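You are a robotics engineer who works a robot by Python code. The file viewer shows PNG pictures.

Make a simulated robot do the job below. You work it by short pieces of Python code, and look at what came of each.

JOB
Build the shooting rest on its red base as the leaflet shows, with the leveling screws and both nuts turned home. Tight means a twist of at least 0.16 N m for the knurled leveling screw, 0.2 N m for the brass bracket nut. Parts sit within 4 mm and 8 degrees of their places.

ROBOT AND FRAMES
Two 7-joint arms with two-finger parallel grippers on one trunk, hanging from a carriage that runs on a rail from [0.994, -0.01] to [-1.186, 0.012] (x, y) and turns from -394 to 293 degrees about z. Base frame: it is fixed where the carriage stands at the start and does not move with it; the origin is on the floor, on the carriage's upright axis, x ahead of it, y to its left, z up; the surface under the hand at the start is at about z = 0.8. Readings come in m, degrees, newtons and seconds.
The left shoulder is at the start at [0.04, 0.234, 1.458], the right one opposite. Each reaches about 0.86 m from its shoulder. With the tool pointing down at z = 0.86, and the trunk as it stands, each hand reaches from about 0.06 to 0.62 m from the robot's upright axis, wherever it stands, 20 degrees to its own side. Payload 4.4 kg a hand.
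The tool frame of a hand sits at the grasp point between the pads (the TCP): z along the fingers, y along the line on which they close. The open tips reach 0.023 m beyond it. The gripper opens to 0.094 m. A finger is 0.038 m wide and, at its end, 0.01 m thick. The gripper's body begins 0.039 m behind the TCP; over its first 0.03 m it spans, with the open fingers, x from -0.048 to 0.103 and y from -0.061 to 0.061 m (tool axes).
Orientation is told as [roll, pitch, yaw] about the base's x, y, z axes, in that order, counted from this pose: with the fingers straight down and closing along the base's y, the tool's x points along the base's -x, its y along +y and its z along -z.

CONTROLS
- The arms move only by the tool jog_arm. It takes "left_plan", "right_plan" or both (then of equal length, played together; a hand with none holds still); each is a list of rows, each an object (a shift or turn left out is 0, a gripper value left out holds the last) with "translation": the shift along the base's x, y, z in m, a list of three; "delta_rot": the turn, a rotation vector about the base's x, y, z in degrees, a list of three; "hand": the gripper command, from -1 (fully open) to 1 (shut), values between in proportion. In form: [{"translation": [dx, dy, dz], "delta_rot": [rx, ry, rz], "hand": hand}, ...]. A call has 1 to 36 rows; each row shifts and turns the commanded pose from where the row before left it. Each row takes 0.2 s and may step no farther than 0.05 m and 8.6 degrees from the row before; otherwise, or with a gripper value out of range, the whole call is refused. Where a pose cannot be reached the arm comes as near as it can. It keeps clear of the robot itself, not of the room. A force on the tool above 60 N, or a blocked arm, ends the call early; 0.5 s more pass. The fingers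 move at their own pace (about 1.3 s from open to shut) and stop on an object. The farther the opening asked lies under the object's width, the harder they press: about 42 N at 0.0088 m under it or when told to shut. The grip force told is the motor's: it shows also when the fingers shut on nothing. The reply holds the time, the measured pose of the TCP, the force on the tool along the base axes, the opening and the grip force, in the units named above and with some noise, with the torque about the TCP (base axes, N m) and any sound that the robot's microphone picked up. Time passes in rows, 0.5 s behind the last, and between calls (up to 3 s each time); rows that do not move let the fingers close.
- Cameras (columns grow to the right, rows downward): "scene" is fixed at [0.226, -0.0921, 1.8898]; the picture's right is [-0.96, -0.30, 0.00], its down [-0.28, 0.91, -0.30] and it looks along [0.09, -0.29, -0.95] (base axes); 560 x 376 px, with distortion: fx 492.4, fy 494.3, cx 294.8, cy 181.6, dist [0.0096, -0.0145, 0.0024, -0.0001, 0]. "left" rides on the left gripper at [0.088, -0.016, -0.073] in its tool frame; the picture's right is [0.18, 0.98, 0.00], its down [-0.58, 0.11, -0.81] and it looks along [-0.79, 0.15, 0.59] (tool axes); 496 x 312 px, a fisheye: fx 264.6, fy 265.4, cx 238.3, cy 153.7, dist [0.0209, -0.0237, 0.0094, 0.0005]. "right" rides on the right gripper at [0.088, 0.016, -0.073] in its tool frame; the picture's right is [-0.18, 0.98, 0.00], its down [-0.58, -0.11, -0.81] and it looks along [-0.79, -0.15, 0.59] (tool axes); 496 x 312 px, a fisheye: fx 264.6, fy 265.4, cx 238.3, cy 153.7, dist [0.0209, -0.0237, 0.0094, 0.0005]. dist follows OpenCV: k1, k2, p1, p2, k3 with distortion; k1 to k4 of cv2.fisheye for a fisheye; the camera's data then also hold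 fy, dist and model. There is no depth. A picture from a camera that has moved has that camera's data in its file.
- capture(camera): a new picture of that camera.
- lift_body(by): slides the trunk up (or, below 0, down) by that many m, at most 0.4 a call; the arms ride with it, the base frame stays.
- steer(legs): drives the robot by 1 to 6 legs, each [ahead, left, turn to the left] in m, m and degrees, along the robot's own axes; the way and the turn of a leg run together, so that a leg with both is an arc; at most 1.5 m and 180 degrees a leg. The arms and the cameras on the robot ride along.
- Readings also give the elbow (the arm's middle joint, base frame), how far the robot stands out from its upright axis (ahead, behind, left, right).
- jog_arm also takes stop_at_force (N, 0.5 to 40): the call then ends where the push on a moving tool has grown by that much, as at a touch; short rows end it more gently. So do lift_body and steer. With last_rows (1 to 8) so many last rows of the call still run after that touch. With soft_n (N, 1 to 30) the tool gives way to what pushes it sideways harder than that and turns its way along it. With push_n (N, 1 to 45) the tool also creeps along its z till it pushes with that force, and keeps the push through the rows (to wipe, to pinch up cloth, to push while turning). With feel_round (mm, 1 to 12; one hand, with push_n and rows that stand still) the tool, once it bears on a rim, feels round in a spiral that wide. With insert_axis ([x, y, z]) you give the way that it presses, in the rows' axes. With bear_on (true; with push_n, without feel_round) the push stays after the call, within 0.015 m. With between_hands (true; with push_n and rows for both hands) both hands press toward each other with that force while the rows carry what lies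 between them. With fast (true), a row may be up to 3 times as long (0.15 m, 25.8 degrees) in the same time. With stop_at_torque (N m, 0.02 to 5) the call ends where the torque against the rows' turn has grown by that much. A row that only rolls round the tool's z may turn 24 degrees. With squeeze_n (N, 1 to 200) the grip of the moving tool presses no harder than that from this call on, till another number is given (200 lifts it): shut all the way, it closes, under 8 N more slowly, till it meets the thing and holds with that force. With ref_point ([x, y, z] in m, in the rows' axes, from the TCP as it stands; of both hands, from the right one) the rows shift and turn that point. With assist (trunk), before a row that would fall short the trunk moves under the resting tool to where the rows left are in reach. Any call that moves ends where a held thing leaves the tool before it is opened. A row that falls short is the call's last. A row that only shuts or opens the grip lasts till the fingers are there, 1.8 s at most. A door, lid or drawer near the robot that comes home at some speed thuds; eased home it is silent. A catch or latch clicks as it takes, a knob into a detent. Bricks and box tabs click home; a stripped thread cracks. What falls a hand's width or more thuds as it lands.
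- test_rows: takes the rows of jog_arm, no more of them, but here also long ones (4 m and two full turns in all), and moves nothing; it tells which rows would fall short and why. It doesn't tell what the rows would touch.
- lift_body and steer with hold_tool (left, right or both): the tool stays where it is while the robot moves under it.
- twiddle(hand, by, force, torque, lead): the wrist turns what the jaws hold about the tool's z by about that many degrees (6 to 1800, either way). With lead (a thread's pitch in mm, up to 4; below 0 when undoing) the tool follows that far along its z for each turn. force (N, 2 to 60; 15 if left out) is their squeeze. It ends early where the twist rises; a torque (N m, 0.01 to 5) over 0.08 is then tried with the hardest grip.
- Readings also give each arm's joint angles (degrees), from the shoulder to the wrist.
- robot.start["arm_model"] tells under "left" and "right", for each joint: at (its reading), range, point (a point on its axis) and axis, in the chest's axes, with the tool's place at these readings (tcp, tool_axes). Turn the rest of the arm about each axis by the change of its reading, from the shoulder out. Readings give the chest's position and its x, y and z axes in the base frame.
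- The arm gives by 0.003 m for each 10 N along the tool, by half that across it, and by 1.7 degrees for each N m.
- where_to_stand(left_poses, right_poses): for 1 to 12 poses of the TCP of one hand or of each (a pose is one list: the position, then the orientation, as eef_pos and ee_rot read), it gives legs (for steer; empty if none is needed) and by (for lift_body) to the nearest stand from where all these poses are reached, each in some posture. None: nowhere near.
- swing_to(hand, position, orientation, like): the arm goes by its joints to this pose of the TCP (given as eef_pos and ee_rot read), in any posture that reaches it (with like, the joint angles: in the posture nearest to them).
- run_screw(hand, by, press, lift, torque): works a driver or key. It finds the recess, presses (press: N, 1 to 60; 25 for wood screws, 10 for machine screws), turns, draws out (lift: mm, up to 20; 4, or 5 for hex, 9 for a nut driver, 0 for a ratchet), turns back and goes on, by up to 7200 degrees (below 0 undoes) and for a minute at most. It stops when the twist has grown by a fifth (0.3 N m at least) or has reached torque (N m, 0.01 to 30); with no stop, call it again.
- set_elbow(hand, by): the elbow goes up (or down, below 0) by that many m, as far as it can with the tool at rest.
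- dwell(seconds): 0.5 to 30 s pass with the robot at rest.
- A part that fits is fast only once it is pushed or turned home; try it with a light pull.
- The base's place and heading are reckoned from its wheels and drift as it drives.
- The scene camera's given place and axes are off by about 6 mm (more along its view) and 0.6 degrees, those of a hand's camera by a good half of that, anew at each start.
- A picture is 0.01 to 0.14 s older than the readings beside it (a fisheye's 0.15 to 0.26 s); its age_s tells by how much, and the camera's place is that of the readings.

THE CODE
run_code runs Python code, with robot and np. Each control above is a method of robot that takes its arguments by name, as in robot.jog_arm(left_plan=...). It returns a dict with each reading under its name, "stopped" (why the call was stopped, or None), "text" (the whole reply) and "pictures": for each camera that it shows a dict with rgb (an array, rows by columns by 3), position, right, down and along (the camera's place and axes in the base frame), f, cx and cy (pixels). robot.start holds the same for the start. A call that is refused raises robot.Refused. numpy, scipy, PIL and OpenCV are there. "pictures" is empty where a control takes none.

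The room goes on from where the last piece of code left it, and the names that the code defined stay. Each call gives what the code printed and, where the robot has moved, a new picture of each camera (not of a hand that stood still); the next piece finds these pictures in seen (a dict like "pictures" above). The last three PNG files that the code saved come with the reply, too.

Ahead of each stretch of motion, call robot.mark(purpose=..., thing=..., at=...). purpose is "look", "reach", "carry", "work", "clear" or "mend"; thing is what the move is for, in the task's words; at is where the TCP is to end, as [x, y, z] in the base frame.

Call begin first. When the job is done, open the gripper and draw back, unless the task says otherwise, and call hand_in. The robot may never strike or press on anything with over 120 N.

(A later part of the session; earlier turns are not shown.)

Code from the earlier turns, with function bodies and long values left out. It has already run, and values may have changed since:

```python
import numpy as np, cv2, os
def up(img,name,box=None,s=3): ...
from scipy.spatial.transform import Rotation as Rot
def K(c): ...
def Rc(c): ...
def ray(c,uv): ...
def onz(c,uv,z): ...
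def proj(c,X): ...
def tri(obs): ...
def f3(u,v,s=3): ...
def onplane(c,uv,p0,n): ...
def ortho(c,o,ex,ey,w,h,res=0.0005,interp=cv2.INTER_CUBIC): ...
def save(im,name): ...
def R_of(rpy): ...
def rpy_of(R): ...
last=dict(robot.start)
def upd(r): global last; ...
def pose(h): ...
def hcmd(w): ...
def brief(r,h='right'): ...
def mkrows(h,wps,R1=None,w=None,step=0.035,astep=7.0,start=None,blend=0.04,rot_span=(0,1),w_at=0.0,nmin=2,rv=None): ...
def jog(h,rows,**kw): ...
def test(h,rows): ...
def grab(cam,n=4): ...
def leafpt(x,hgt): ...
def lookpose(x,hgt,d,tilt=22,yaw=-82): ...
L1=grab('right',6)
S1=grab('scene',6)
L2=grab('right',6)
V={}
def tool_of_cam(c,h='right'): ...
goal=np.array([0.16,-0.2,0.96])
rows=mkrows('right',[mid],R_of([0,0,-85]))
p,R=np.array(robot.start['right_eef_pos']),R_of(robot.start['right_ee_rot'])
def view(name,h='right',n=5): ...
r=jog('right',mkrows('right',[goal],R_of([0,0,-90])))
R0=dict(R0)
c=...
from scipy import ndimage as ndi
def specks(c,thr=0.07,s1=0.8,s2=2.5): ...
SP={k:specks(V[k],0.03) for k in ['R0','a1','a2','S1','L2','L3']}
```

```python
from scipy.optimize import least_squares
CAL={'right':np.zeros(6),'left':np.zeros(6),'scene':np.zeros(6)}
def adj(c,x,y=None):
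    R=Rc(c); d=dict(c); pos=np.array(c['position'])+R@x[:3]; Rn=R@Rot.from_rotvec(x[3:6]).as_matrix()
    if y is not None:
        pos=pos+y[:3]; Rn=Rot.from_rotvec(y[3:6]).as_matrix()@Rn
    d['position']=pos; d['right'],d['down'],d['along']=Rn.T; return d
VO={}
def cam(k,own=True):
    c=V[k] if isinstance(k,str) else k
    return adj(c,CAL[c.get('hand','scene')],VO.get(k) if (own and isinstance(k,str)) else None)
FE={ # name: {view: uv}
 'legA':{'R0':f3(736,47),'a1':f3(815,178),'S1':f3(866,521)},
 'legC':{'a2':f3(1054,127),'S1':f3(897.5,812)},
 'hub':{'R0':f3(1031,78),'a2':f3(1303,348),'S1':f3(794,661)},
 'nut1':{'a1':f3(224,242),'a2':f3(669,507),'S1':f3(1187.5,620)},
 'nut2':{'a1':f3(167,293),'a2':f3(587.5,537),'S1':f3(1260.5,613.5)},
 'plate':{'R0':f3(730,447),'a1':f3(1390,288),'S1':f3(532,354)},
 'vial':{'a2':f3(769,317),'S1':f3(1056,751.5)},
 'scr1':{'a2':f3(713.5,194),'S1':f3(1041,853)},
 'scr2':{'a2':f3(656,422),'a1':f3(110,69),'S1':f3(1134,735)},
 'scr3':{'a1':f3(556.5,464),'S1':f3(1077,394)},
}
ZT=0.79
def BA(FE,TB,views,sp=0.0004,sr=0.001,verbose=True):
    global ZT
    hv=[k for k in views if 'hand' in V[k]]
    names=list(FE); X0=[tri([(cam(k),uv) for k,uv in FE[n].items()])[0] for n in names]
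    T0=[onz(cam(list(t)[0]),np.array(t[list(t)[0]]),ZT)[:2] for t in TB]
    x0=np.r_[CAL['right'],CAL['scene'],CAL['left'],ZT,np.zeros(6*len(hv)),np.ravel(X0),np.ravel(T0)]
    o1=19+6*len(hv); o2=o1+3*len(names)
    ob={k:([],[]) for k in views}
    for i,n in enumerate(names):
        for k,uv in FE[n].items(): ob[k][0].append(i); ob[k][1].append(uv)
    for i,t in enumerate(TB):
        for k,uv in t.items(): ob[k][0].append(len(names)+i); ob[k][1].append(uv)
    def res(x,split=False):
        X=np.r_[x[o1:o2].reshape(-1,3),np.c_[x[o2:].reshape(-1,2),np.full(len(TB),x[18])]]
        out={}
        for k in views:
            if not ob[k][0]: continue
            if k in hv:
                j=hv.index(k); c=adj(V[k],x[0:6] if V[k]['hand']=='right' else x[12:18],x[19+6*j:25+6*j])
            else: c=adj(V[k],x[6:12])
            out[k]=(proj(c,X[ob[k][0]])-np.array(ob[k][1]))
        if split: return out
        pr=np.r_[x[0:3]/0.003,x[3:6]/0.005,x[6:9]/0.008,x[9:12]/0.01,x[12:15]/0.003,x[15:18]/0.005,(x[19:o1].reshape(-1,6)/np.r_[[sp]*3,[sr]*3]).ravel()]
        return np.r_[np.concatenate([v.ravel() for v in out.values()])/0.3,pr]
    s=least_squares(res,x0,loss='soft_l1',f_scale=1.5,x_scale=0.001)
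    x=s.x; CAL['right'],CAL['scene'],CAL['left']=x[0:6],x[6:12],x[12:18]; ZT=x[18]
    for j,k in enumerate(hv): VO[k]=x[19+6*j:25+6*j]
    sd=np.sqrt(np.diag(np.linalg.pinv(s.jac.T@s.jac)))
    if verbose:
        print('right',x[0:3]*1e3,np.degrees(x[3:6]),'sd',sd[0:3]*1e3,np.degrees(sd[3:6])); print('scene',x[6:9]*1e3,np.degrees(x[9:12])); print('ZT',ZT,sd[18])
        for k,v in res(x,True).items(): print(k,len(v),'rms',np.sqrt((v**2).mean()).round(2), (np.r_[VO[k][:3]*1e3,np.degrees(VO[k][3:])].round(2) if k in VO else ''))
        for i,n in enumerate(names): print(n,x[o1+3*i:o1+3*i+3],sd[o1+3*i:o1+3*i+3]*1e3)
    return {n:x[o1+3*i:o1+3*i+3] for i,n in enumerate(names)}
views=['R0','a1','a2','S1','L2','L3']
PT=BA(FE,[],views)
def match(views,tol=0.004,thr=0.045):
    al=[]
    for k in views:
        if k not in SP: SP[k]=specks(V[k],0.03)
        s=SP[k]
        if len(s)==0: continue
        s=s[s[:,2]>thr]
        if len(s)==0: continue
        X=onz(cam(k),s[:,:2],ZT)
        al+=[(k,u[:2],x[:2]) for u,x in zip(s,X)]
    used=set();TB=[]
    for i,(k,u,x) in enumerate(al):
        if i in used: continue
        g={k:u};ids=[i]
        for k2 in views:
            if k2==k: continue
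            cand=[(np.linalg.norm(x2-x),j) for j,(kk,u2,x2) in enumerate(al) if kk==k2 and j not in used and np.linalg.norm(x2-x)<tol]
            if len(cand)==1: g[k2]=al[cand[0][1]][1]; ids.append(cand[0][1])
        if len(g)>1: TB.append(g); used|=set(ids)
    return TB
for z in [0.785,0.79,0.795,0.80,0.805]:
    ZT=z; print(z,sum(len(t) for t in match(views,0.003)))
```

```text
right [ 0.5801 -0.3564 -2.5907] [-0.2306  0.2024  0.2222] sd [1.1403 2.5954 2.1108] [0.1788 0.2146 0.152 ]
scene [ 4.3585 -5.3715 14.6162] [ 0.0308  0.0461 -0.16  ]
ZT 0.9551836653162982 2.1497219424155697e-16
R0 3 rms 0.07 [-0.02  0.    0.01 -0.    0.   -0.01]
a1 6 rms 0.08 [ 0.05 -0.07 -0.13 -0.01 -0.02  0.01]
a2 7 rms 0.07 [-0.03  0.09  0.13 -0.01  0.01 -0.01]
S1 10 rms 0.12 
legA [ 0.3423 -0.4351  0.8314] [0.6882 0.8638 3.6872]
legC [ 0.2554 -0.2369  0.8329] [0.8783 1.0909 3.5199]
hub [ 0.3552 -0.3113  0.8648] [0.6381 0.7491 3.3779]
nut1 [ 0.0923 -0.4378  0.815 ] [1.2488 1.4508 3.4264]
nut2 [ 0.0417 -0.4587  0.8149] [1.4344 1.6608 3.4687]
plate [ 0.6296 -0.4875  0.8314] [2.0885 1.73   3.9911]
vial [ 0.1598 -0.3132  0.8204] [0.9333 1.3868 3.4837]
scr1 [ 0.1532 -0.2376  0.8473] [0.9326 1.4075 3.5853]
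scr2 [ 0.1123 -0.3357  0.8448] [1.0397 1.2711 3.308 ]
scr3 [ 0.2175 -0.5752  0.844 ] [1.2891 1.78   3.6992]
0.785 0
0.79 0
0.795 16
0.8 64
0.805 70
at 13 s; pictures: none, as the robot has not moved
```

```python
ZT=0.803
for it in range(2):
    TB=match(views,0.003 if it==0 else 0.002); print(len(TB))
    PT=BA(FE,TB,views)
for k in ['R0','L3','a1','a2']:
    c=V[k]; print(k,(c['position']-c['tp'])@c['tR'])
```

```text
37
right [-0.8197  0.8587 -4.0854] [-0.3275  0.4336  0.2811] sd [0.7045 2.2116 1.2957] [0.0858 0.1043 0.0845]
scene [ 7.471  -2.931  12.6798] [ 0.1965 -0.1154 -0.2254]
ZT 0.8046513402508562 0.00268792716911852
R0 20 rms 0.13 [ 0.   -0.01  0.08  0.    0.01 -0.  ]
a1 24 rms 0.08 [ 0.1  -0.24 -0.08 -0.04 -0.06 -0.  ]
a2 18 rms 0.11 [-0.02  0.2   0.04  0.02  0.04  0.02]
S1 45 rms 0.13 
L3 6 rms 0.08 [-0.07  0.07 -0.01 -0.   -0.   -0.01]
legA [ 0.3422 -0.435   0.834 ] [0.5951 0.6787 2.8287]
legC [ 0.2554 -0.237   0.8338] [0.7466 0.9327 2.8916]
hub [ 0.3553 -0.311   0.8668] [0.5916 0.6296 2.6839]
nut1 [ 0.0923 -0.4385  0.8166] [0.9886 1.0146 2.7311]
nut2 [ 0.0418 -0.4594  0.8164] [1.1355 1.1227 2.7389]
plate [ 0.6294 -0.4867  0.835 ] [1.2693 1.0823 2.8077]
vial [ 0.1595 -0.3137  0.8215] [0.7843 1.1143 2.8627]
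scr1 [ 0.1526 -0.2381  0.8479] [0.7919 1.0961 2.9251]
scr2 [ 0.1119 -0.3363  0.846 ] [0.8731 0.8445 2.6667]
scr3 [ 0.2179 -0.5753  0.8465] [0.9009 1.4418 2.8175]
36
right [-0.8418  0.5458 -4.1244] [-0.3638  0.4542  0.2733] sd [0.671  2.1825 1.2846] [0.0838 0.1026 0.0829]
scene [ 6.2886 -2.3999 12.9143] [ 0.2191 -0.0605 -0.2355]
ZT 0.804581552207707 0.0026549866448210765
R0 20 rms 0.12 [-0.   -0.02  0.08  0.    0.01 -0.  ]
a1 24 rms 0.08 [ 0.1  -0.2  -0.05 -0.04 -0.06 -0.  ]
a2 18 rms 0.11 [-0.02  0.18  0.    0.03  0.04  0.02]
S1 45 rms 0.13 
L3 6 rms 0.08 [-0.07  0.05 -0.01 -0.   -0.   -0.01]
legA [ 0.3423 -0.4349  0.8338] [0.5888 0.6757 2.7968]
legC [ 0.2555 -0.2369  0.8335] [0.7418 0.9305 2.8583]
hub [ 0.3554 -0.3109  0.8666] [0.5906 0.6286 2.6512]
nut1 [ 0.0925 -0.4384  0.8165] [0.9795 1.0089 2.6988]
nut2 [ 0.042  -0.4594  0.8163] [1.127  1.1156 2.706 ]
plate [ 0.6294 -0.4865  0.835 ] [1.262  1.0763 2.7749]
vial [ 0.1596 -0.3136  0.8214] [0.7764 1.1127 2.8319]
scr1 [ 0.1527 -0.238   0.8477] [0.7817 1.0966 2.8953]
scr2 [ 0.112  -0.3362  0.8459] [0.8628 0.8384 2.6341]
scr3 [ 0.218  -0.5752  0.8465] [0.8908 1.4356 2.7878]
R0 [ 0.0858  0.017  -0.0719]
L3 [ 0.0874  0.0177 -0.0725]
a1 [ 0.0862  0.0163 -0.0727]
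a2 [ 0.0872  0.0159 -0.0716]
at 13 s; pictures: none, as the robot has not moved
```

```python
def crop(c,box,s=8,name='c.png',marks=None,gain=1.0,grid=10):
    x0,y0,x1,y1=box
    im=c['rgb'] if isinstance(c,dict) else c
    M=np.array([[1/s,0,x0-0.5+0.5/s],[0,1/s,y0-0.5+0.5/s]])
    out=cv2.warpAffine(np.ascontiguousarray(im),M,((x1-x0)*s,(y1-y0)*s),flags=cv2.INTER_CUBIC|cv2.WARP_INVERSE_MAP)
    if gain!=1: out=np.clip(255*(out/255.)**(1/gain),0,255).astype(np.uint8)
    to=lambda u,v:(int(round(((u-x0+.5)*s-.5)*16)),int(round(((v-y0+.5)*s-.5)*16)))
    if grid:
        for u in range((x0//grid+1)*grid,x1,grid):
            px=int((u-x0+.5)*s); cv2.line(out,(px,0),(px,8),(0,255,255),1); cv2.putText(out,str(u),(px-12,20),0,0.4,(0,255,255),1)
        for v in range((y0//grid+1)*grid,y1,grid):
            py=int((v-y0+.5)*s); cv2.line(out,(0,py),(8,py),(0,255,255),1); cv2.putText(out,str(v),(10,py+4),0,0.4,(0,255,255),1)
    for m in (marks or []):
        pts,col=m; pts=np.atleast_2d(pts)
        for u,v in pts: cv2.circle(out,to(u,v),24 if len(pts)>1 else 40,col,-1,cv2.LINE_AA,4)
    if name: save(out,name)
    return out
# nominal mount in the tool frame
MN={'right':(np.array([0.088,0.016,-0.073]),None)}
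Rm=np.mean([Rc(V[k]).T@V[k]['tR'] for k in ['R0','L3','a1','a2']],0); u,s_,vt=np.linalg.svd(Rm); Rm=u@vt
print(Rm)
def toolcam(h='right'):
    c=dict(R0); c['position']=MOUNT[h][0]; c['right'],c['down'],c['along']=MOUNT[h][1]; return adj(c,CAL[h])
MOUNT={'right':(np.array([0.0877,0.016,-0.0726]),Rm)}
A=crop(V['a2'],(110,80,180,160),10,None,gain=1.4);B=crop(V['a2'],(320,55,390,135),10,None,gain=1.4)
save(np.hstack([A,B]),'c.png')
tc=toolcam()
for uv,y in [((413,288),-1),((496,427),-1),((1018,198),1),((1001,362),1)]:
    print(onplane(tc,f3(*uv),[0,y*0.04715,0],[0,1,0]))
```

```text
[[-0.1845  0.9828  0.001 ]
 [-0.5813 -0.1083 -0.8064]
 [-0.7925 -0.1494  0.5913]]
[ 0.019  -0.0471  0.0193]
[-0.0179 -0.0471  0.0188]
[0.0226 0.0471 0.0145]
[-0.0114  0.0471  0.0138]
at 13 s; pictures: c.png
```

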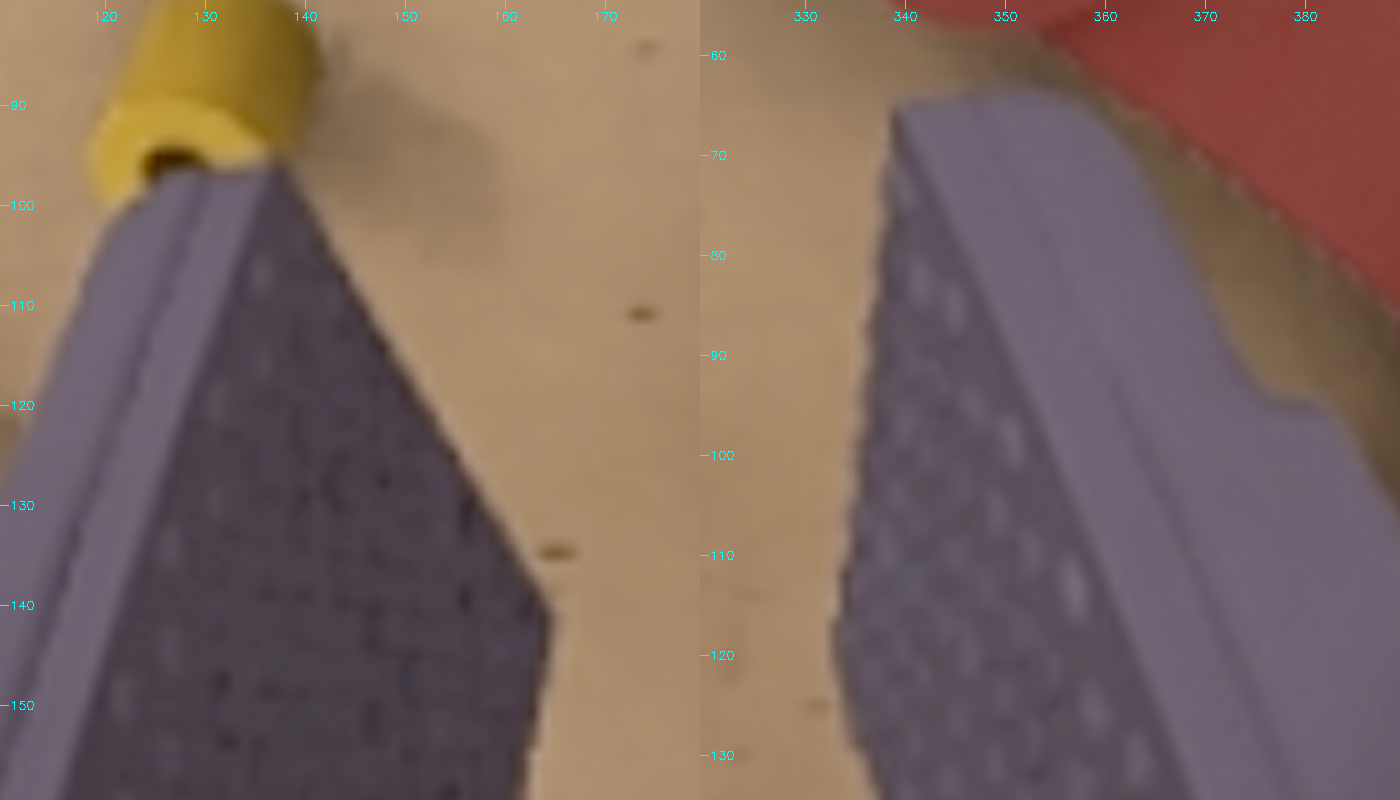

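```python
FUV=np.array([(137.3,95.6),(165.0,141.5),(338.6,65.2),(332.8,118.5)])
def fres(x):
    c=dict(tc); c['position']=x[:3]; a_=x[3]
    X=np.array([[a_,-.04715,.023],[-a_,-.04715,.023],[a_,.04715,.023],[-a_,.04715,.023]])
    return (proj(c,X)-FUV).ravel()
s=least_squares(fres,np.r_[tc['position'],0.019]); print(s.x,s.fun,tc['position'])
```

```text
[ 0.0884  0.0147 -0.0704  0.0178] [ 0.0956 -0.1822 -0.306  -1.0748  0.1171  0.1128 -0.0171  1.0679] [ 0.0908  0.0157 -0.0755]
at 13 s; pictures: none, as the robot has not moved
```

```python
FUVS={'right':FUV}
def BA(FE,TB,views,sp=0.0004,sr=0.001,verbose=True,fw=1.5):
    global ZT
    hv=[k for k in views if 'hand' in V[k]]
    names=list(FE); X0=[tri([(cam(k),uv) for k,uv in FE[n].items()])[0] for n in names]
    T0=[onz(cam(list(t)[0]),np.array(t[list(t)[0]]),ZT)[:2] for t in TB]
    x0=np.r_[CAL['right'],CAL['scene'],CAL['left'],ZT,np.zeros(6*len(hv)),np.ravel(X0),np.ravel(T0)]
    o1=19+6*len(hv); o2=o1+3*len(names)
    ob={k:([],[]) for k in views}
    for i,n in enumerate(names):
        for k,uv in FE[n].items(): ob[k][0].append(i); ob[k][1].append(uv)
    for i,t in enumerate(TB):
        for k,uv in t.items(): ob[k][0].append(len(names)+i); ob[k][1].append(uv)
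    c0=dict(R0); c0['position']=MOUNT['right'][0]; c0['right'],c0['down'],c0['along']=MOUNT['right'][1]
    XF=np.array([[.0185,-.04715,.023],[-.0185,-.04715,.023],[.0185,.04715,.023],[-.0185,.04715,.023]])
    def res(x,split=False):
        X=np.r_[x[o1:o2].reshape(-1,3),np.c_[x[o2:].reshape(-1,2),np.full(len(TB),x[18])]]
        out={}
        for k in views:
            if not ob[k][0]: continue
            if k in hv:
                j=hv.index(k); c=adj(V[k],x[0:6] if V[k]['hand']=='right' else x[12:18],x[19+6*j:25+6*j])
            else: c=adj(V[k],x[6:12])
            out[k]=(proj(c,X[ob[k][0]])-np.array(ob[k][1]))
        fr=proj(adj(c0,x[:6]),XF)-FUV
        if split: return out,fr
        pr=np.r_[x[0:3]/0.003,x[3:6]/0.005,x[6:9]/0.008,x[9:12]/0.01,x[12:15]/0.003,x[15:18]/0.005,(x[19:o1].reshape(-1,6)/np.r_[[sp]*3,[sr]*3]).ravel()]
        return np.r_[np.concatenate([v.ravel() for v in out.values()])/0.2,pr,fr.ravel()/fw]
    s=least_squares(res,x0,loss='soft_l1',f_scale=1.5,x_scale=0.001)
    x=s.x; CAL['right'],CAL['scene'],CAL['left']=x[0:6],x[6:12],x[12:18]; ZT=x[18]
    for j,k in enumerate(hv): VO[k]=x[19+6*j:25+6*j]
    sd=np.sqrt(np.diag(np.linalg.pinv(s.jac.T@s.jac)))
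    if verbose:
        print('right',x[0:3]*1e3,np.degrees(x[3:6]),'sd',sd[0:3]*1e3,'in tool',toolcam()['position']); print('scene',x[6:9]*1e3,np.degrees(x[9:12])); print('ZT',ZT,sd[18])
        rr,fr=res(x,True); print('fingers',fr.ravel().round(1))
        for k,v in rr.items(): print(k,len(v),'rms',np.sqrt((v**2).mean()).round(2), (np.r_[VO[k][:3]*1e3,np.degrees(VO[k][3:])].round(2) if k in VO else ''))
        for i,n in enumerate(names): print(n,x[o1+3*i:o1+3*i+3],(sd[o1+3*i:o1+3*i+3]*1e3).round(1))
    return {n:x[o1+3*i:o1+3*i+3] for i,n in enumerate(names)}
PT=BA(FE,TB,views)
def circ(c,r,n=40,ax=None):
    t=np.linspace(0,2*np.pi,n,endpoint=False); return np.array(c)+r*np.c_[np.cos(t),np.sin(t),0*t]
RED,GRN,BLU,YEL=(255,0,0),(0,255,0),(0,120,255),(255,255,0)
def screw_marks(c,P_,r=0.015,hh=0.012):
    return [(proj(c,circ(P_,r)),RED),(proj(c,circ(P_-[0,0,hh],r)),GRN),(proj(c,circ([P_[0],P_[1],ZT],0.004,16)),BLU)]
c=cam('a2'); A=crop(c,(190,25,280,160),8,None,screw_marks(c,PT['scr1'])+screw_marks(c,PT['scr2']),gain=1.3)
c=cam('a1'); B=crop(c,(160,120,220,185),8,None,screw_marks(c,PT['scr3']),gain=1.3); C=crop(c,(10,0,70,70),8,None,screw_marks(c,PT['scr2']),gain=1.3)
save(np.hstack([A,np.vstack([B,C])]),'c.png')
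```

```text
right [-1.1338 -1.7478 -2.4729] [-0.3641  0.4111  0.3091] sd [0.4786 0.5012 0.6598] in tool [ 0.0909  0.0154 -0.0727]
scene [ 7.3144 -1.5504 14.4688] [ 0.2348 -0.0953 -0.1674]
ZT 0.8013650077764839 0.0009479118868763311
fingers [ 1.6 -0.4  1.4 -0.6 -3.   0.3 -2.6  2. ]
R0 20 rms 0.12 [-0.22 -0.07  0.24 -0.    0.01 -0.01]
a1 24 rms 0.08 [ 0.19 -0.41 -0.1  -0.07 -0.08  0.  ]
a2 18 rms 0.11 [ 0.11  0.19 -0.    0.04  0.04  0.02]
S1 45 rms 0.13 
L3 6 rms 0.07 [-0.08  0.25 -0.1   0.01 -0.   -0.  ]
legA [ 0.3421 -0.4354  0.8307] [0.5 0.6 1. ]
legC [ 0.2554 -0.2371  0.8303] [0.6 0.7 1.2]
hub [ 0.3554 -0.3113  0.8634] [0.5 0.5 0.9]
nut1 [ 0.092  -0.4387  0.8133] [0.7 0.8 1. ]
nut2 [ 0.0414 -0.4596  0.8131] [0.8 0.9 1.1]
plate [ 0.6296 -0.4874  0.8319] [1.  0.9 1.1]
vial [ 0.1593 -0.3138  0.8181] [0.6 0.8 1.2]
scr1 [ 0.1524 -0.2381  0.8445] [0.6 0.8 1.2]
scr2 [ 0.1116 -0.3363  0.8428] [0.7 0.7 0.9]
scr3 [ 0.2175 -0.5758  0.8434] [0.6 1.1 1.2]
at 13 s; pictures: c.png
```

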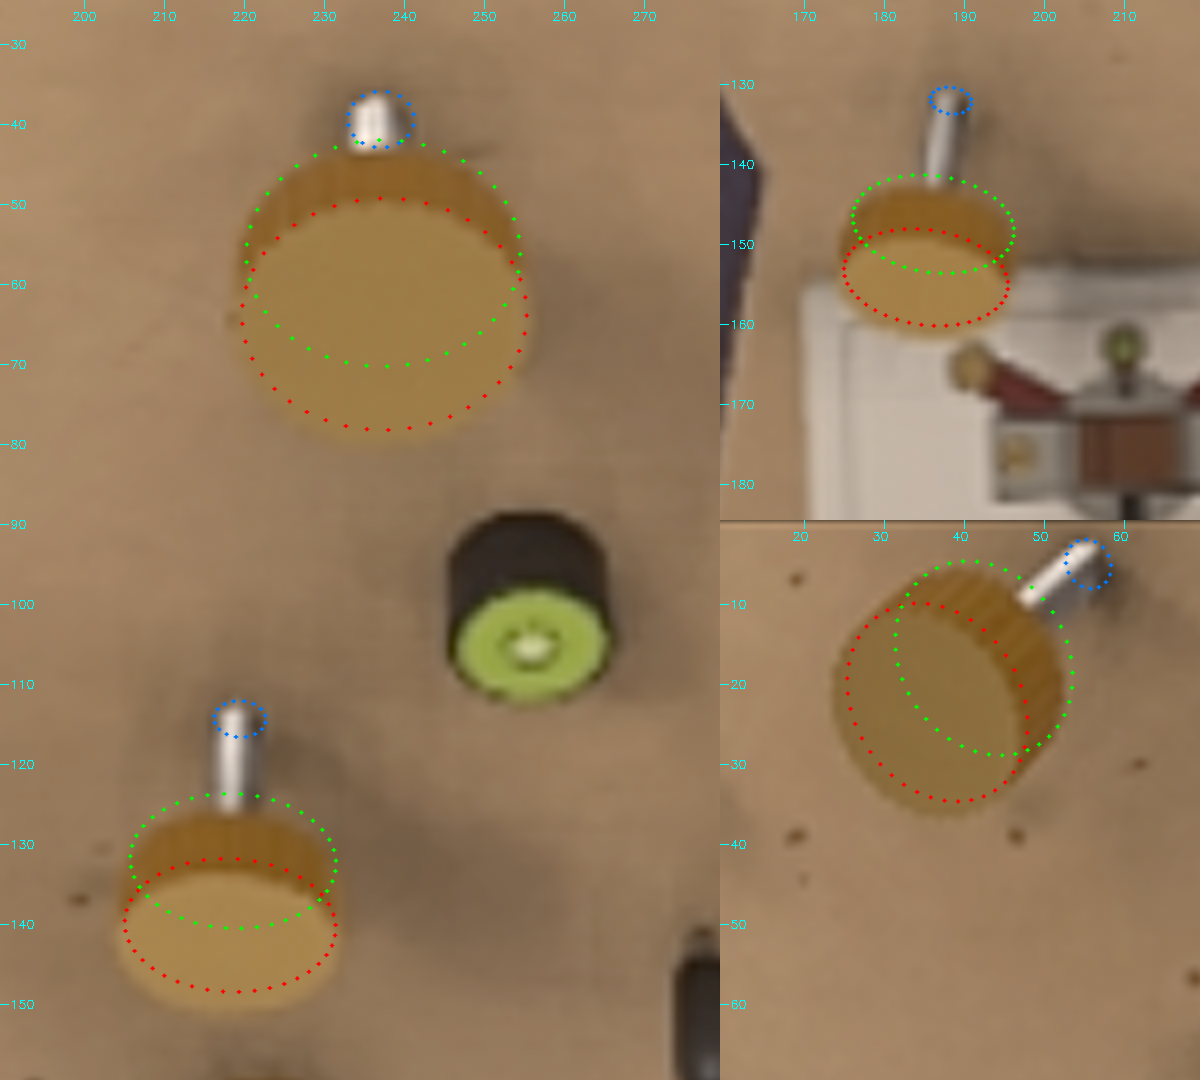

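```python
def tcp(h='right'):
    """tool pose from the (less noisy) camera reading"""
    c=robot.capture(camera=h)['pictures'][h]
    R=Rc(c)@MOUNT[h][1]; u,s_,vt=np.linalg.svd(R); R=u@vt
    return np.array(c['position'])-R@MOUNT[h][0],R
def go(h,wps,rpy=None,R=None,w=None,kw={},**k):
    if rpy is not None: R=R_of(rpy)
    if np.ndim(wps[0])==0: wps=[wps]
    rows=mkrows(h,wps,R,w=w,start=tcp(h),**k)
    r=jog(h,rows,**kw); p,Rn=tcp(h); print('   tcp',p,'rpy',rpy_of(Rn).round(2),'err mm',((p-np.array(wps[-1]))*1e3).round(1)); return r
def mark(purpose,thing,at): robot.mark(purpose=purpose,thing=thing,at=[round(float(x),4) for x in at])
print(tcp(),pose('right'))
g=np.array([0.1524,-0.2381,0.859])
mark('reach','knurled leveling screw',g)
r=go('right',g+[0,0,0.035],rpy=[0,0,-20],w=0.056)
view('b1'); c=cam('b1')
crop(c,(100,0,400,200),5,'c.png',screw_marks(c,PT['scr1']+[0,0,0.002],0.016),gain=1.2,grid=20)
```

```text
(array([ 0.1593, -0.2014,  0.9588]), array([[ 0.0014,  1.    ,  0.0053],
       [ 1.    , -0.0014,  0.0019],
       [ 0.0019,  0.0053, -1.    ]])) (array([ 0.1593, -0.2008,  0.9596]), array([[ 0.0017,  1.    ,  0.0052],
       [ 1.    , -0.0018,  0.0035],
       [ 0.0035,  0.0052, -1.    ]]))
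t 15.5 stop: None | right pos [0.1523, -0.2376, 0.8947] rot [-0.1, -0.2, -20.1] F [0.2, 0.5, -0.2] M [0.01, 0.02, -0.02] w 0.0559 g 0.0 q [-6.4, 50.3, -62.1, 117.9, 15.9, -69.9, 86.4]
   tcp [ 0.1528 -0.2406  0.8935] rpy [ -0.09  -0.07 -20.  ] err mm [ 0.4 -2.5 -0.5]
at 16 s; pictures: scene, right, c.png
```

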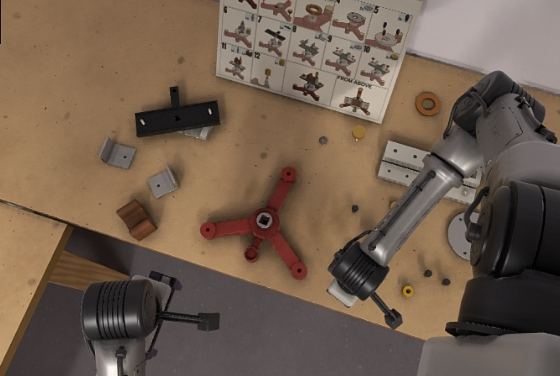

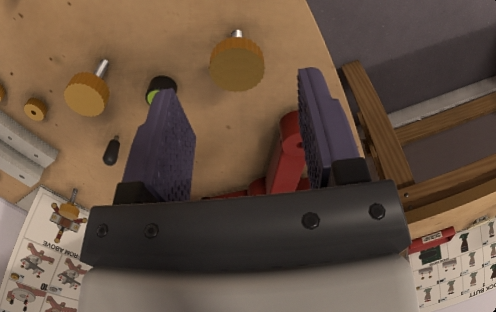

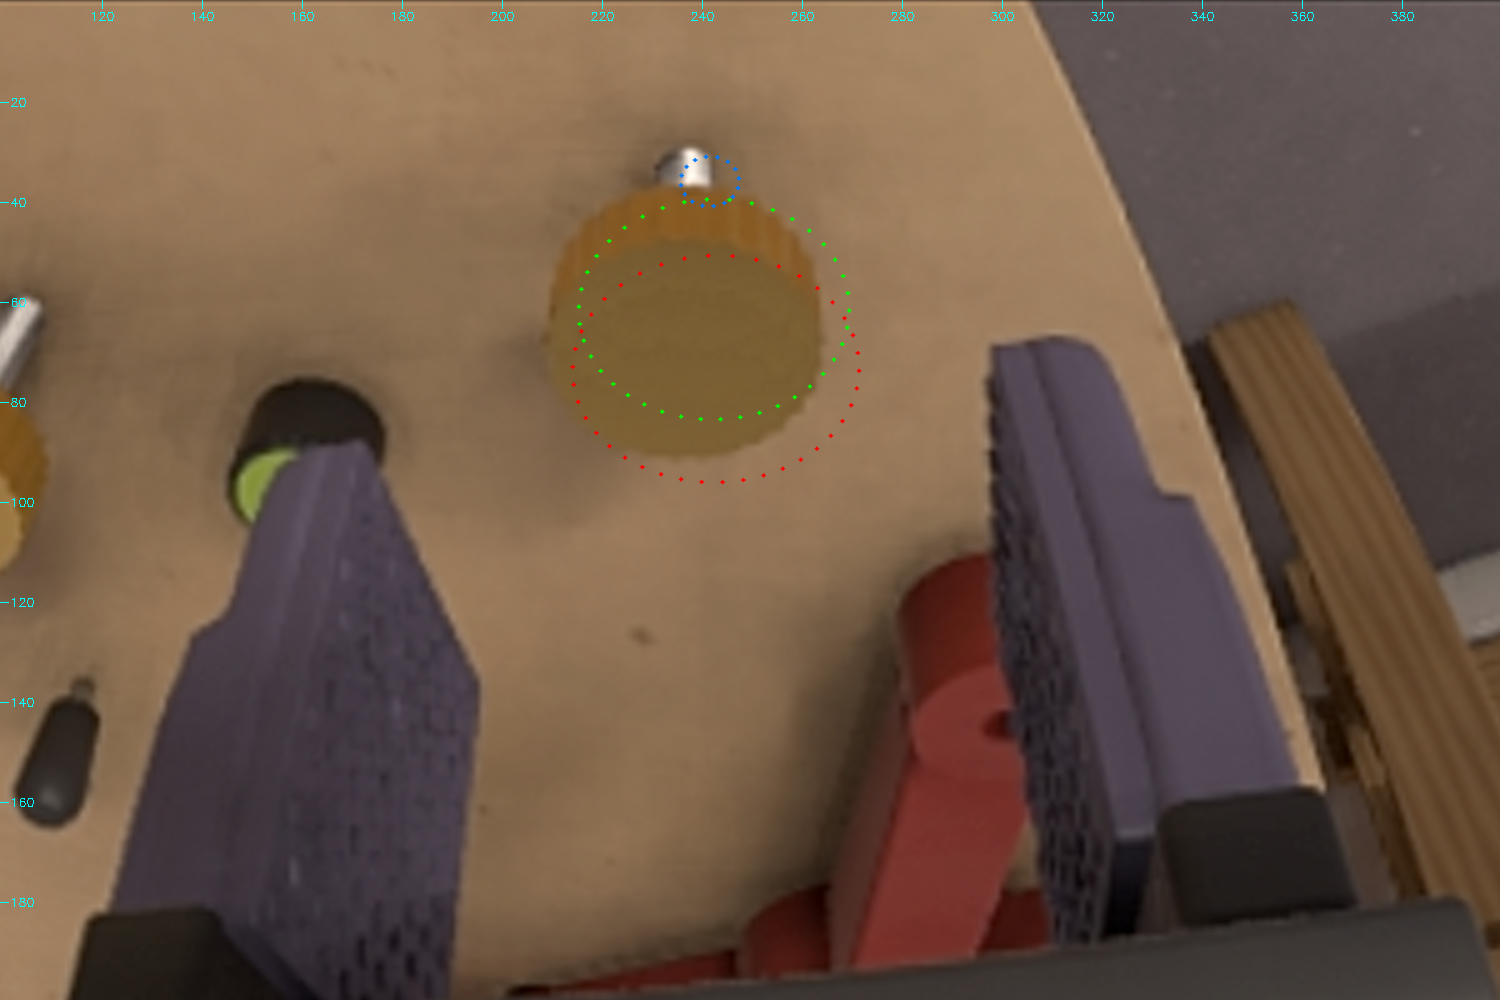

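```python
def edge_pts(img,uv,nr,rng=3.0,minc=4.0,pol=None):
    """strongest colour edge along each normal; returns offsets and strength"""
    t=np.arange(-rng,rng+1e-6,0.1)
    pts=uv[:,None,:]+t[None,:,None]*nr[:,None,:]
    f=img.astype(np.float32)
    def smp(q): return np.stack([ndi.map_coordinates(f[...,i],[q[...,1],q[...,0]],order=3,mode='nearest') for i in range(3)],-1)
    tg=np.c_[-nr[:,1],nr[:,0]][:,None,:]
    pr=(smp(pts)+smp(pts+0.7*tg)+smp(pts-0.7*tg))/3
    g=ndi.gaussian_filter1d(pr,5,axis=1,order=1,mode='nearest')*10
    m=np.linalg.norm(g,axis=2)
    if pol is not None: m=m*(g.sum(2)*pol>0)
    i=m.argmax(1); s=m[np.arange(len(m)),i]
    ok=(i>1)&(i<len(t)-2)&(s>minc)&(uv[:,0]>1)&(uv[:,1]>1)&(uv[:,0]<img.shape[1]-2)&(uv[:,1]<img.shape[0]-2)
    return t[i],s,ok
def fit_edges(model,x0,prior=None,rngs=(4,2.5,1.5),verbose=True,minc=4.0):
    """model(x)-> list of (img, cam, X(n,3), T(n,3) tangent[, pol])"""
    x=np.array(x0,float)
    for rng in rngs:
        data=[]
        for it in model(x):
            img,c,X,T=it[:4]; pol=it[4] if len(it)>4 else None
            uv=proj(c,X); tg=proj(c,X+T*1e-4)-uv; tg/=np.linalg.norm(tg,axis=1,keepdims=True); nr=np.c_[tg[:,1],-tg[:,0]]
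            d,s,ok=edge_pts(img,uv,nr,rng,minc,pol); data.append((uv+d[:,None]*nr,nr,ok))
        def res(x):
            out=[((proj(it[1],it[2])-q)*nr).sum(1)[ok]/0.3 for it,(q,nr,ok) in zip(model(x),data)]
            if prior is not None: out.append(np.atleast_1d(prior(x)))
            return np.concatenate(out)
        s=least_squares(res,x,loss='cauchy',f_scale=1.0,x_scale=1e-3); x=s.x
    sd=np.sqrt(np.diag(np.linalg.pinv(s.jac.T@s.jac)))
    if verbose: print('fit',x,'sd',(sd*1e3).round(2),'n',[int(d[2].sum()) for d in data],'med px',np.median(np.abs(s.fun))*0.3)
    return x,[d[0][d[2]] for d in data]
def seg(a_,b_,n=15):
    a_,b_=np.array(a_,float),np.array(b_,float); t=np.linspace(0,1,n)[:,None]
    return a_+t*(b_-a_),np.tile((b_-a_)/np.linalg.norm(b_-a_),(n,1))
c0=dict(R0); c0['position']=MOUNT['right'][0]; c0['right'],c0['down'],c0['along']=MOUNT['right'][1]
rot0=CAL['right'][3:].copy()
def fmodel(x):
    c=adj(c0,x[:6]); a_=x[6]; zt=0.023; out=[]
    for k,w in (('a2',0.0943),('a1',0.0943),('b1',0.0559)):
        w=w+x[7]
        for sg in (-1,1):
            y=sg*w/2
            out.append((V[k]['rgb'],c,*seg([a_-.002,y,zt],[-a_+.002,y,zt])))
            out.append((V[k]['rgb'],c,*seg([a_,y,zt-.002],[a_,y,-0.005])))
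            out.append((V[k]['rgb'],c,*seg([-a_,y,zt-.002],[-a_,y,0.0])))
    return out
x0=np.r_[(np.array([0.0884,0.0147,-0.0704])-c0['position'])@Rc(c0),rot0,0.0178,0]
x,ep=fit_edges(fmodel,x0,prior=lambda x:np.r_[(x[3:6]-rot0)/0.002,x[7]/0.0003],rngs=(2.5,1.5,1.5))
print(adj(c0,x[:6])['position'],np.degrees(x[3:6]))
m=fmodel(x)
A=crop(V['a2'],(100,50,380,200),5,None,[(proj(it[1],it[2]),RED) for it in m[:6]]+[(e,GRN) for e in ep[:6] if len(e)>1],gain=1.4,grid=20)
B=crop(V['b1'],(100,50,380,200),5,None,[(proj(it[1],it[2]),RED) for it in m[12:]]+[(e,GRN) for e in ep[12:] if len(e)>1],gain=1.4,grid=20)
save(np.vstack([A,B]),'c.png')
```

```text
fit [-0.0021 -0.0011 -0.0023 -0.0025  0.0118  0.005   0.0189  0.0022] sd [0.19 0.4  0.26 3.21 1.35 0.84 0.06 0.18] n [15, 15, 15, 15, 15, 15, 15, 15, 15, 15, 15, 15, 15, 15, 15, 15, 15, 15] med px 0.1106340509936866
[ 0.0905  0.0144 -0.0731] [-0.1441  0.6756  0.2866]
at 16 s; pictures: c.png
```

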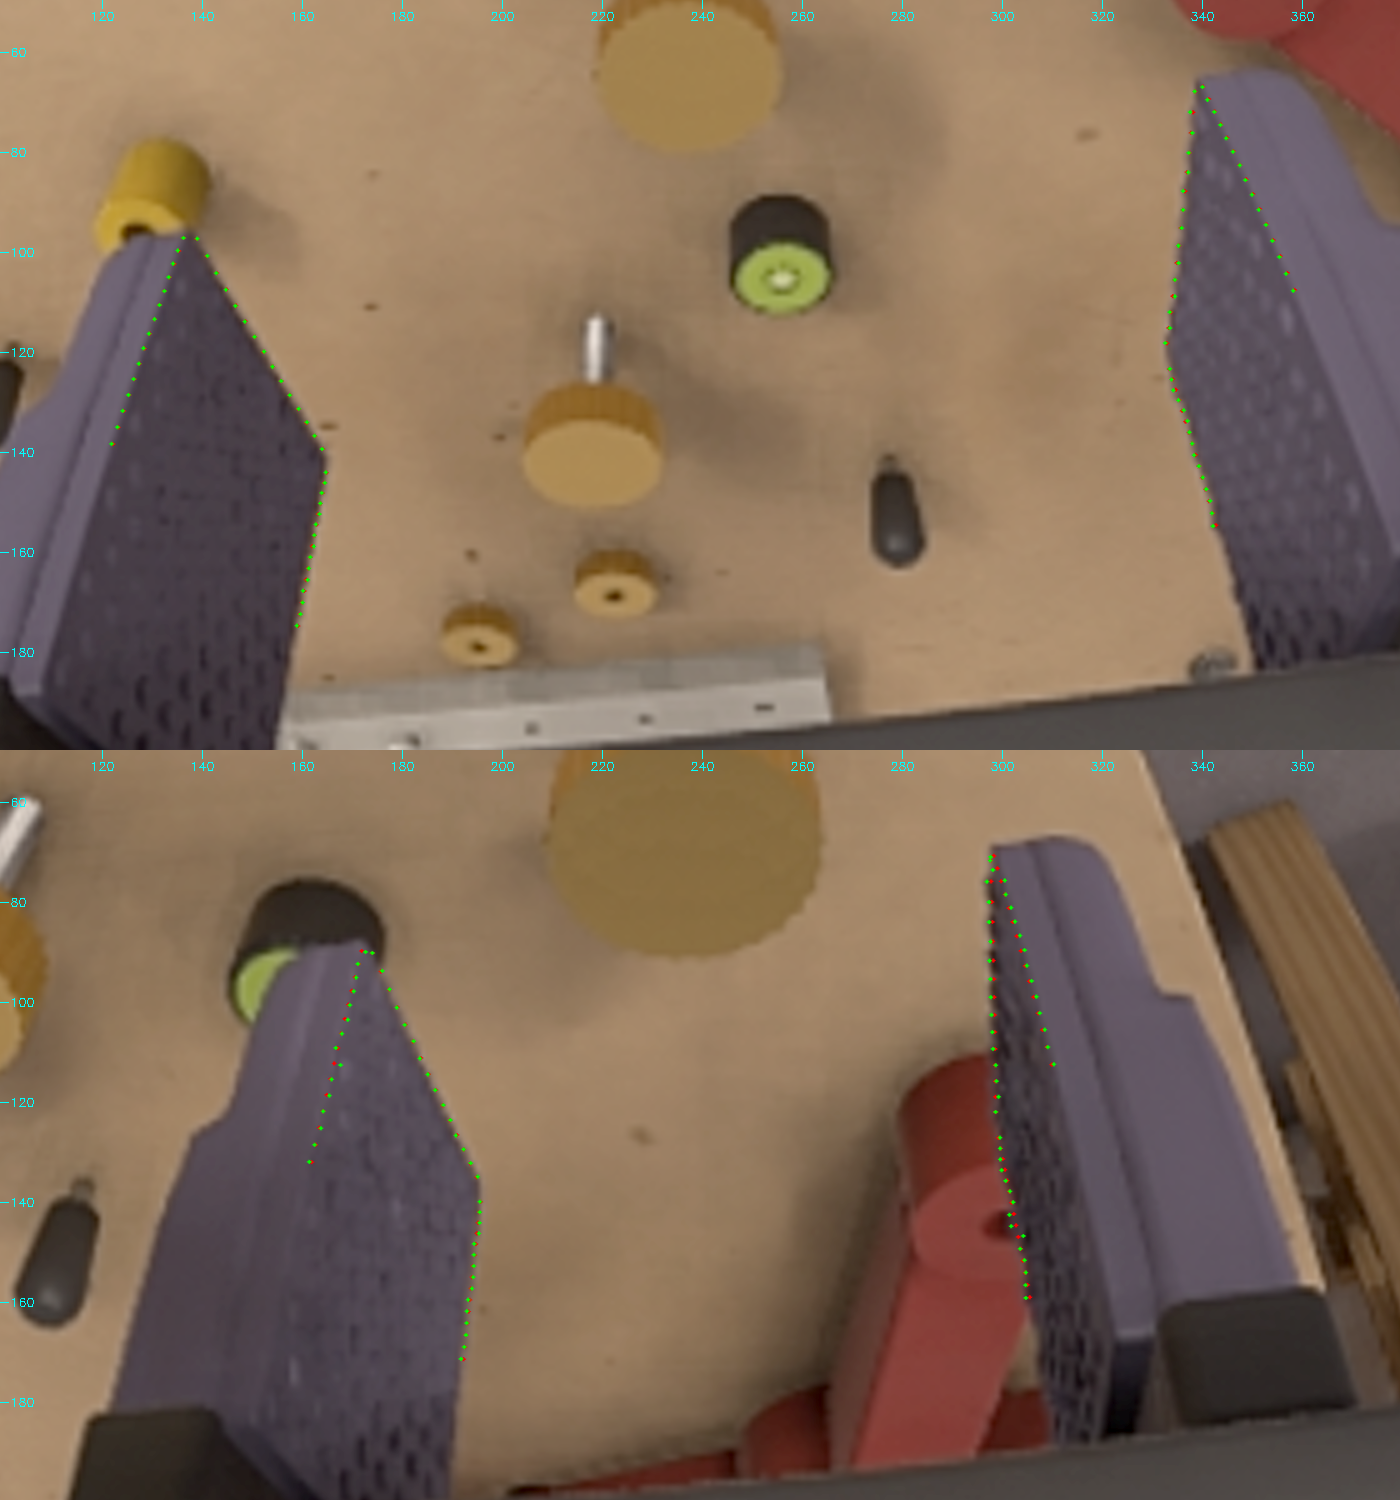

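```python
def orth(M): u,s_,vt=np.linalg.svd(M); return u@vt
def implied(c,h):
    R=orth(Rc(c)@MOUNT[h][1]); return np.array(c['position'])-R@MOUNT[h][0],R
def settle(c,h,tp,tR):
    c['tp'],c['tR']=np.array(tp),tR; c['position']=c['tp']+tR@MOUNT[h][0]; c['right'],c['down'],c['along']=(MOUNT[h][1]@tR.T); return c
MOUNT['right']=(np.array([0.0877,0.016,-0.0727]),Rm)
cmds={'R0':[0.281,-0.4351,1.094],'L3':[0.5072,-0.6073,0.9405],'a1':[0.3132,-0.3688,0.9906],'a2':[0.1598,-0.2016,0.9596],'b1':[0.1529,-0.2383,0.8948]}
for k,cp in cmds.items():
    c=V[k]; pi_,Ri=implied(c,'right'); print(k,((pi_-cp)*1e3).round(1),((c['tp']-cp)*1e3).round(1),rpy_of(Ri).round(2),rpy_of(c['tR']).round(2))
    settle(c,'right',(pi_+c['tp']+2*np.array(cp))/4,orth(Ri+c['tR']))
c0=dict(R0); c0['position']=MOUNT['right'][0]; c0['right'],c0['down'],c0['along']=MOUNT['right'][1]
FEDGE=[]
for it,q in zip(m,ep):
    img,c,X,T=it[:4]; uv=proj(c,X); tg=proj(c,X+T*1e-4)-uv; tg/=np.linalg.norm(tg,axis=1,keepdims=True); FEDGE.append((X,q,np.c_[tg[:,1],-tg[:,0]]))
FX,FQ,FN=[np.vstack([f[i] for f in FEDGE]) for i in range(3)]
def BA(FE,TB,views,sp=0.0005,sr=0.0017,verbose=True,fw=0.8):
    global ZT
    hv=[k for k in views if 'hand' in V[k]]
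    names=list(FE); X0=[tri([(cam(k),uv) for k,uv in FE[n].items()])[0] for n in names]
    T0=[onz(cam(list(t)[0]),np.array(t[list(t)[0]]),ZT)[:2] for t in TB]
    x0=np.r_[CAL['right'],CAL['scene'],CAL['left'],ZT,np.zeros(6*len(hv)),np.ravel(X0),np.ravel(T0)]
    o1=19+6*len(hv); o2=o1+3*len(names)
    ob={k:([],[]) for k in views}
    for i,n in enumerate(names):
        for k,uv in FE[n].items(): ob[k][0].append(i); ob[k][1].append(uv)
    for i,t in enumerate(TB):
        for k,uv in t.items(): ob[k][0].append(len(names)+i); ob[k][1].append(uv)
    def res(x,split=False):
        X=np.r_[x[o1:o2].reshape(-1,3),np.c_[x[o2:].reshape(-1,2),np.full(len(TB),x[18])]]
        out={}
        for k in views:
            if not ob[k][0]: continue
            if k in hv:
                j=hv.index(k); c=adj(V[k],x[0:6] if V[k]['hand']=='right' else x[12:18],x[19+6*j:25+6*j])
            else: c=adj(V[k],x[6:12])
            out[k]=(proj(c,X[ob[k][0]])-np.array(ob[k][1]))
        fr=((proj(adj(c0,x[:6]),FX)-FQ)*FN).sum(1)
        if split: return out,fr
        pr=np.r_[x[0:3]/0.003,x[3:6]/0.005,x[6:9]/0.008,x[9:12]/0.01,x[12:15]/0.003,x[15:18]/0.005,(x[19:o1].reshape(-1,6)/np.r_[[sp]*3,[sr]*3]).ravel()]
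        return np.r_[np.concatenate([v.ravel() for v in out.values()])/0.2,pr,fr/fw]
    s=least_squares(res,x0,loss='soft_l1',f_scale=1.5,x_scale=0.001)
    x=s.x; CAL['right'],CAL['scene'],CAL['left']=x[0:6],x[6:12],x[12:18]; ZT=x[18]
    for j,k in enumerate(hv): VO[k]=x[19+6*j:25+6*j]
    sd=np.sqrt(np.diag(np.linalg.pinv(s.jac.T@s.jac)))
    if verbose:
        print('right',x[0:3]*1e3,np.degrees(x[3:6]),'sd',sd[0:3]*1e3,'in tool',toolcam()['position']); print('scene',x[6:9]*1e3,np.degrees(x[9:12])); print('ZT',ZT,sd[18])
        rr,fr=res(x,True); print('fingers',np.sqrt((fr**2).mean()))
        for k,v in rr.items(): print(k,len(v),'rms',np.sqrt((v**2).mean()).round(2), (np.r_[VO[k][:3]*1e3,np.degrees(VO[k][3:])].round(2) if k in VO else ''))
        for i,n in enumerate(names): print(n,x[o1+3*i:o1+3*i+3],(sd[o1+3*i:o1+3*i+3]*1e3).round(1))
    return {n:x[o1+3*i:o1+3*i+3] for i,n in enumerate(names)}
VO.clear()
FE['scr2']['a2']=(218,142.2); FE['scr2']['a1']=(35.6,23.5); FE['scr3']['a1']=(185,155.3); FE['scr1']['b1']=(236.3,69.3); FE['scr2']['b1']=(85.5,99.5)
views=['R0','a1','a2','b1','S1','L3']
for it in range(2):
    TB=match(views,0.003 if it==0 else 0.002); print(len(TB))
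    PT=BA(FE,TB,views,verbose=it==1)
```

```text
R0 [ 0.9  0.8 -1.4] [-1.1 -0.3 -0.7] [-0.03 -0.    0.1 ] [0.  0.1 0. ]
L3 [-1.6 -1.  -1.1] [-3.2 -1.2 -0.6] [ -5.3  -21.04 -75.13] [ -5.3 -21.2 -75.1]
a1 [0.5 0.2 0.4] [0.2 1.6 0.4] [ -0.26  -0.07 -84.9 ] [ -0.3  -0.1 -84.8]
a2 [-0.5  0.2 -0.9] [-0.5  0.8  0. ] [  0.3    0.11 -90.08] [  0.3   0.2 -90.1]
b1 [-0.1 -2.3 -1.4] [-0.6  0.7 -0.1] [ -0.09  -0.07 -20.  ] [ -0.1  -0.2 -20.1]
36
39
right [-1.7956 -1.5907 -2.2891] [-0.3508  0.5476  0.2611] sd [0.1881 0.1837 0.0874] in tool [ 0.0908  0.0147 -0.0728]
scene [ 8.2994 -2.0728 12.276 ] [ 0.2471 -0.1318 -0.3484]
ZT 0.8005179563825604 0.0007129570237780671
fingers 0.33070986952056636
R0 20 rms 0.12 [ 0.09 -0.09  0.16 -0.05 -0.01  0.06]
a1 26 rms 0.1 [ 0.38 -0.92 -0.08 -0.1  -0.1   0.04]
a2 18 rms 0.13 [-0.36 -0.21 -0.68  0.01  0.12  0.04]
b1 10 rms 0.12 [-0.12  0.97  1.27 -0.   -0.09 -0.7 ]
S1 46 rms 0.15 
L3 7 rms 0.07 [ 0.04  0.32 -0.2   0.06  0.02 -0.03]
legA [ 0.3421 -0.4364  0.83  ] [0.5 0.5 0.8]
legC [ 0.2549 -0.2377  0.8298] [0.5 0.6 1. ]
hub [ 0.3552 -0.3117  0.863 ] [0.5 0.5 0.6]
nut1 [ 0.0914 -0.4405  0.8126] [0.5 0.7 0.8]
nut2 [ 0.0407 -0.4617  0.8123] [0.6 0.8 0.9]
plate [ 0.6309 -0.4876  0.8312] [1.1 0.9 0.9]
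vial [ 0.1587 -0.3151  0.8173] [0.4 0.7 1. ]
scr1 [ 0.1513 -0.2404  0.8418] [0.4 0.5 0.7]
scr2 [ 0.111  -0.3377  0.8441] [0.4 0.5 0.6]
scr3 [ 0.2178 -0.5767  0.8451] [0.5 1.  1. ]
at 16 s; pictures: none, as the robot has not moved
```

```python
c=view('b1b'); print(c['age_s'],implied(c,'right')[0],rpy_of(implied(c,'right')[1]))
g1=V['b1']['rgb'].astype(np.float32).mean(2); g2=c['rgb'].astype(np.float32).mean(2)
print(np.abs(g1-g2).mean(), cv2.phaseCorrelate(g1[0:170,0:150],g2[0:170,0:150]))
for t in TB:
    if 'b1' in t: print({k:onz(cam(k,False),np.array(u),ZT)[:2].round(4) for k,u in t.items()})
print(seen['right']['position'],c['position'])
```

```text
0.226 [ 0.1528 -0.2406  0.8934] [ -0.0852  -0.069  -20.0043]
1.2911584 ((-0.014000318945321055, 0.004294910508434668), 0.9967225109029699)
{'a1': array([ 0.0554, -0.3183]), 'a2': array([ 0.0571, -0.3199]), 'b1': array([ 0.0576, -0.3203]), 'S1': array([ 0.0563, -0.3197])}
{'a1': array([ 0.0269, -0.3589]), 'a2': array([ 0.0292, -0.3606]), 'b1': array([ 0.0311, -0.3609]), 'S1': array([ 0.028 , -0.3601])}
{'a1': array([ 0.0919, -0.4091]), 'b1': array([ 0.0954, -0.4092]), 'S1': array([ 0.0932, -0.4102])}
{'a1': array([ 0.0471, -0.4265]), 'a2': array([ 0.0487, -0.4281]), 'b1': array([ 0.0517, -0.4273]), 'S1': array([ 0.0484, -0.4278])}
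{'a1': array([ 0.1214, -0.4511]), 'a2': array([ 0.1232, -0.453 ]), 'b1': array([ 0.1253, -0.4506]), 'S1': array([ 0.1227, -0.4533])}
{'a1': array([ 0.2183, -0.58  ]), 'b1': array([ 0.2222, -0.5777])}
{'a2': array([ 0.2312, -0.2986]), 'b1': array([ 0.23 , -0.296]), 'S1': array([ 0.2309, -0.2981])}
{'b1': array([ 0.0754, -0.3752]), 'S1': array([ 0.0742, -0.3755])}
[ 0.0758 -0.1954  0.966 ] [ 0.0758 -0.1954  0.966 ]
at 16 s; pictures: none, as the robot has not moved
```

```python
def arc(c,ctr,r,a0=0,a1=360,n=30,axis=None):
    """horizontal circle; angle 0 = side nearest the camera"""
    d=np.array(c['position'])[:2]-np.array(ctr)[:2]; ph=np.arctan2(d[1],d[0])
    t=ph+np.radians(np.linspace(a0,a1,n,endpoint=(a1-a0<360)))
    return np.array(ctr)+r*np.c_[np.cos(t),np.sin(t),0*t],np.c_[-np.sin(t),np.cos(t),0*t]
def sides(c,xy,r,z0,z1,n=8):
    d=np.array(c['position'])[:2]-np.array(xy); ph=np.arctan2(d[1],d[0]); al=np.arccos(r/np.linalg.norm(d)); out=[]
    for s in (1,-1):
        q=np.array(xy)+r*np.array([np.cos(ph+s*al),np.sin(ph+s*al)]); out.append(seg([*q,z0],[*q,z1],n))
    return np.vstack([o[0] for o in out]),np.vstack([o[1] for o in out])
def show(model,x,ep,box,s=6,idx=None,name='c.png',gain=1.3,grid=10):
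    m=model(x); idx=range(len(m)) if idx is None else idx; idx=list(idx)
    return crop(m[idx[0]][0],box,s,name,[(proj(m[i][1],m[i][2]),RED) for i in idx]+[(ep[i],GRN) for i in idx if len(ep[i])>1],gain=gain,grid=grid)
def scrmodel(c):
    def f(x):
        X,Y,zt,r,hh=x; img=c['rgb']
        return [(img,c,*arc(c,[X,Y,zt],r,0,360,40)),(img,c,*arc(c,[X,Y,zt-hh],r,-70,70,14)),(img,c,*arc(c,[X,Y,ZT],0.004,-60,60,6))]
    return f
for k,n in (('a2','scr1'),('b1','scr1'),('a2','scr2'),('b1','scr2'),('a1','scr2'),('a1','scr3')):
    c=cam(k); f=scrmodel(c)
    x,ep=fit_edges(f,[*PT[n][:2],0.8445,0.016,0.012],rngs=(2.5,1.5,1.5),minc=2)
    if (k,n)==('b1','scr1'):
        show(f,x,ep,(190,15,290,105),10); print('tool',(x[:3]-V['b1']['tp']-VO['b1'][:3])@V['b1']['tR'])
```

```text
fit [ 0.1511 -0.2401  0.844   0.0157  0.0115] sd [0.09 0.23 0.35 0.07 0.32] n [40, 14, 6] med px 0.10281921475504364
fit [ 0.1506 -0.24    0.8442  0.0159  0.0119] sd [0.14 0.1  0.24 0.06 0.26] n [40, 14, 6] med px 0.20808526491855822
tool [ 0.0012 -0.0027  0.0515]
fit [ 0.1101 -0.3399  0.8437  0.0158  0.0116] sd [0.13 0.32 0.29 0.09 0.24] n [40, 14, 6] med px 0.11198321415743888
fit [ 0.1107 -0.3406  0.8434  0.0159  0.0121] sd [0.11 0.35 0.3  0.07 0.2 ] n [40, 14, 6] med px 0.11829813434494241
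fit [ 0.1101 -0.3381  0.8446  0.0157  0.0118] sd [0.32 0.12 0.34 0.08 0.26] n [40, 14, 6] med px 0.09921570022230208
fit [ 0.2166 -0.5799  0.8437  0.0156  0.0119] sd [0.23 0.55 0.43 0.13 0.28] n [40, 14, 6] med px 0.11090854543939895
at 16 s; pictures: c.png
```

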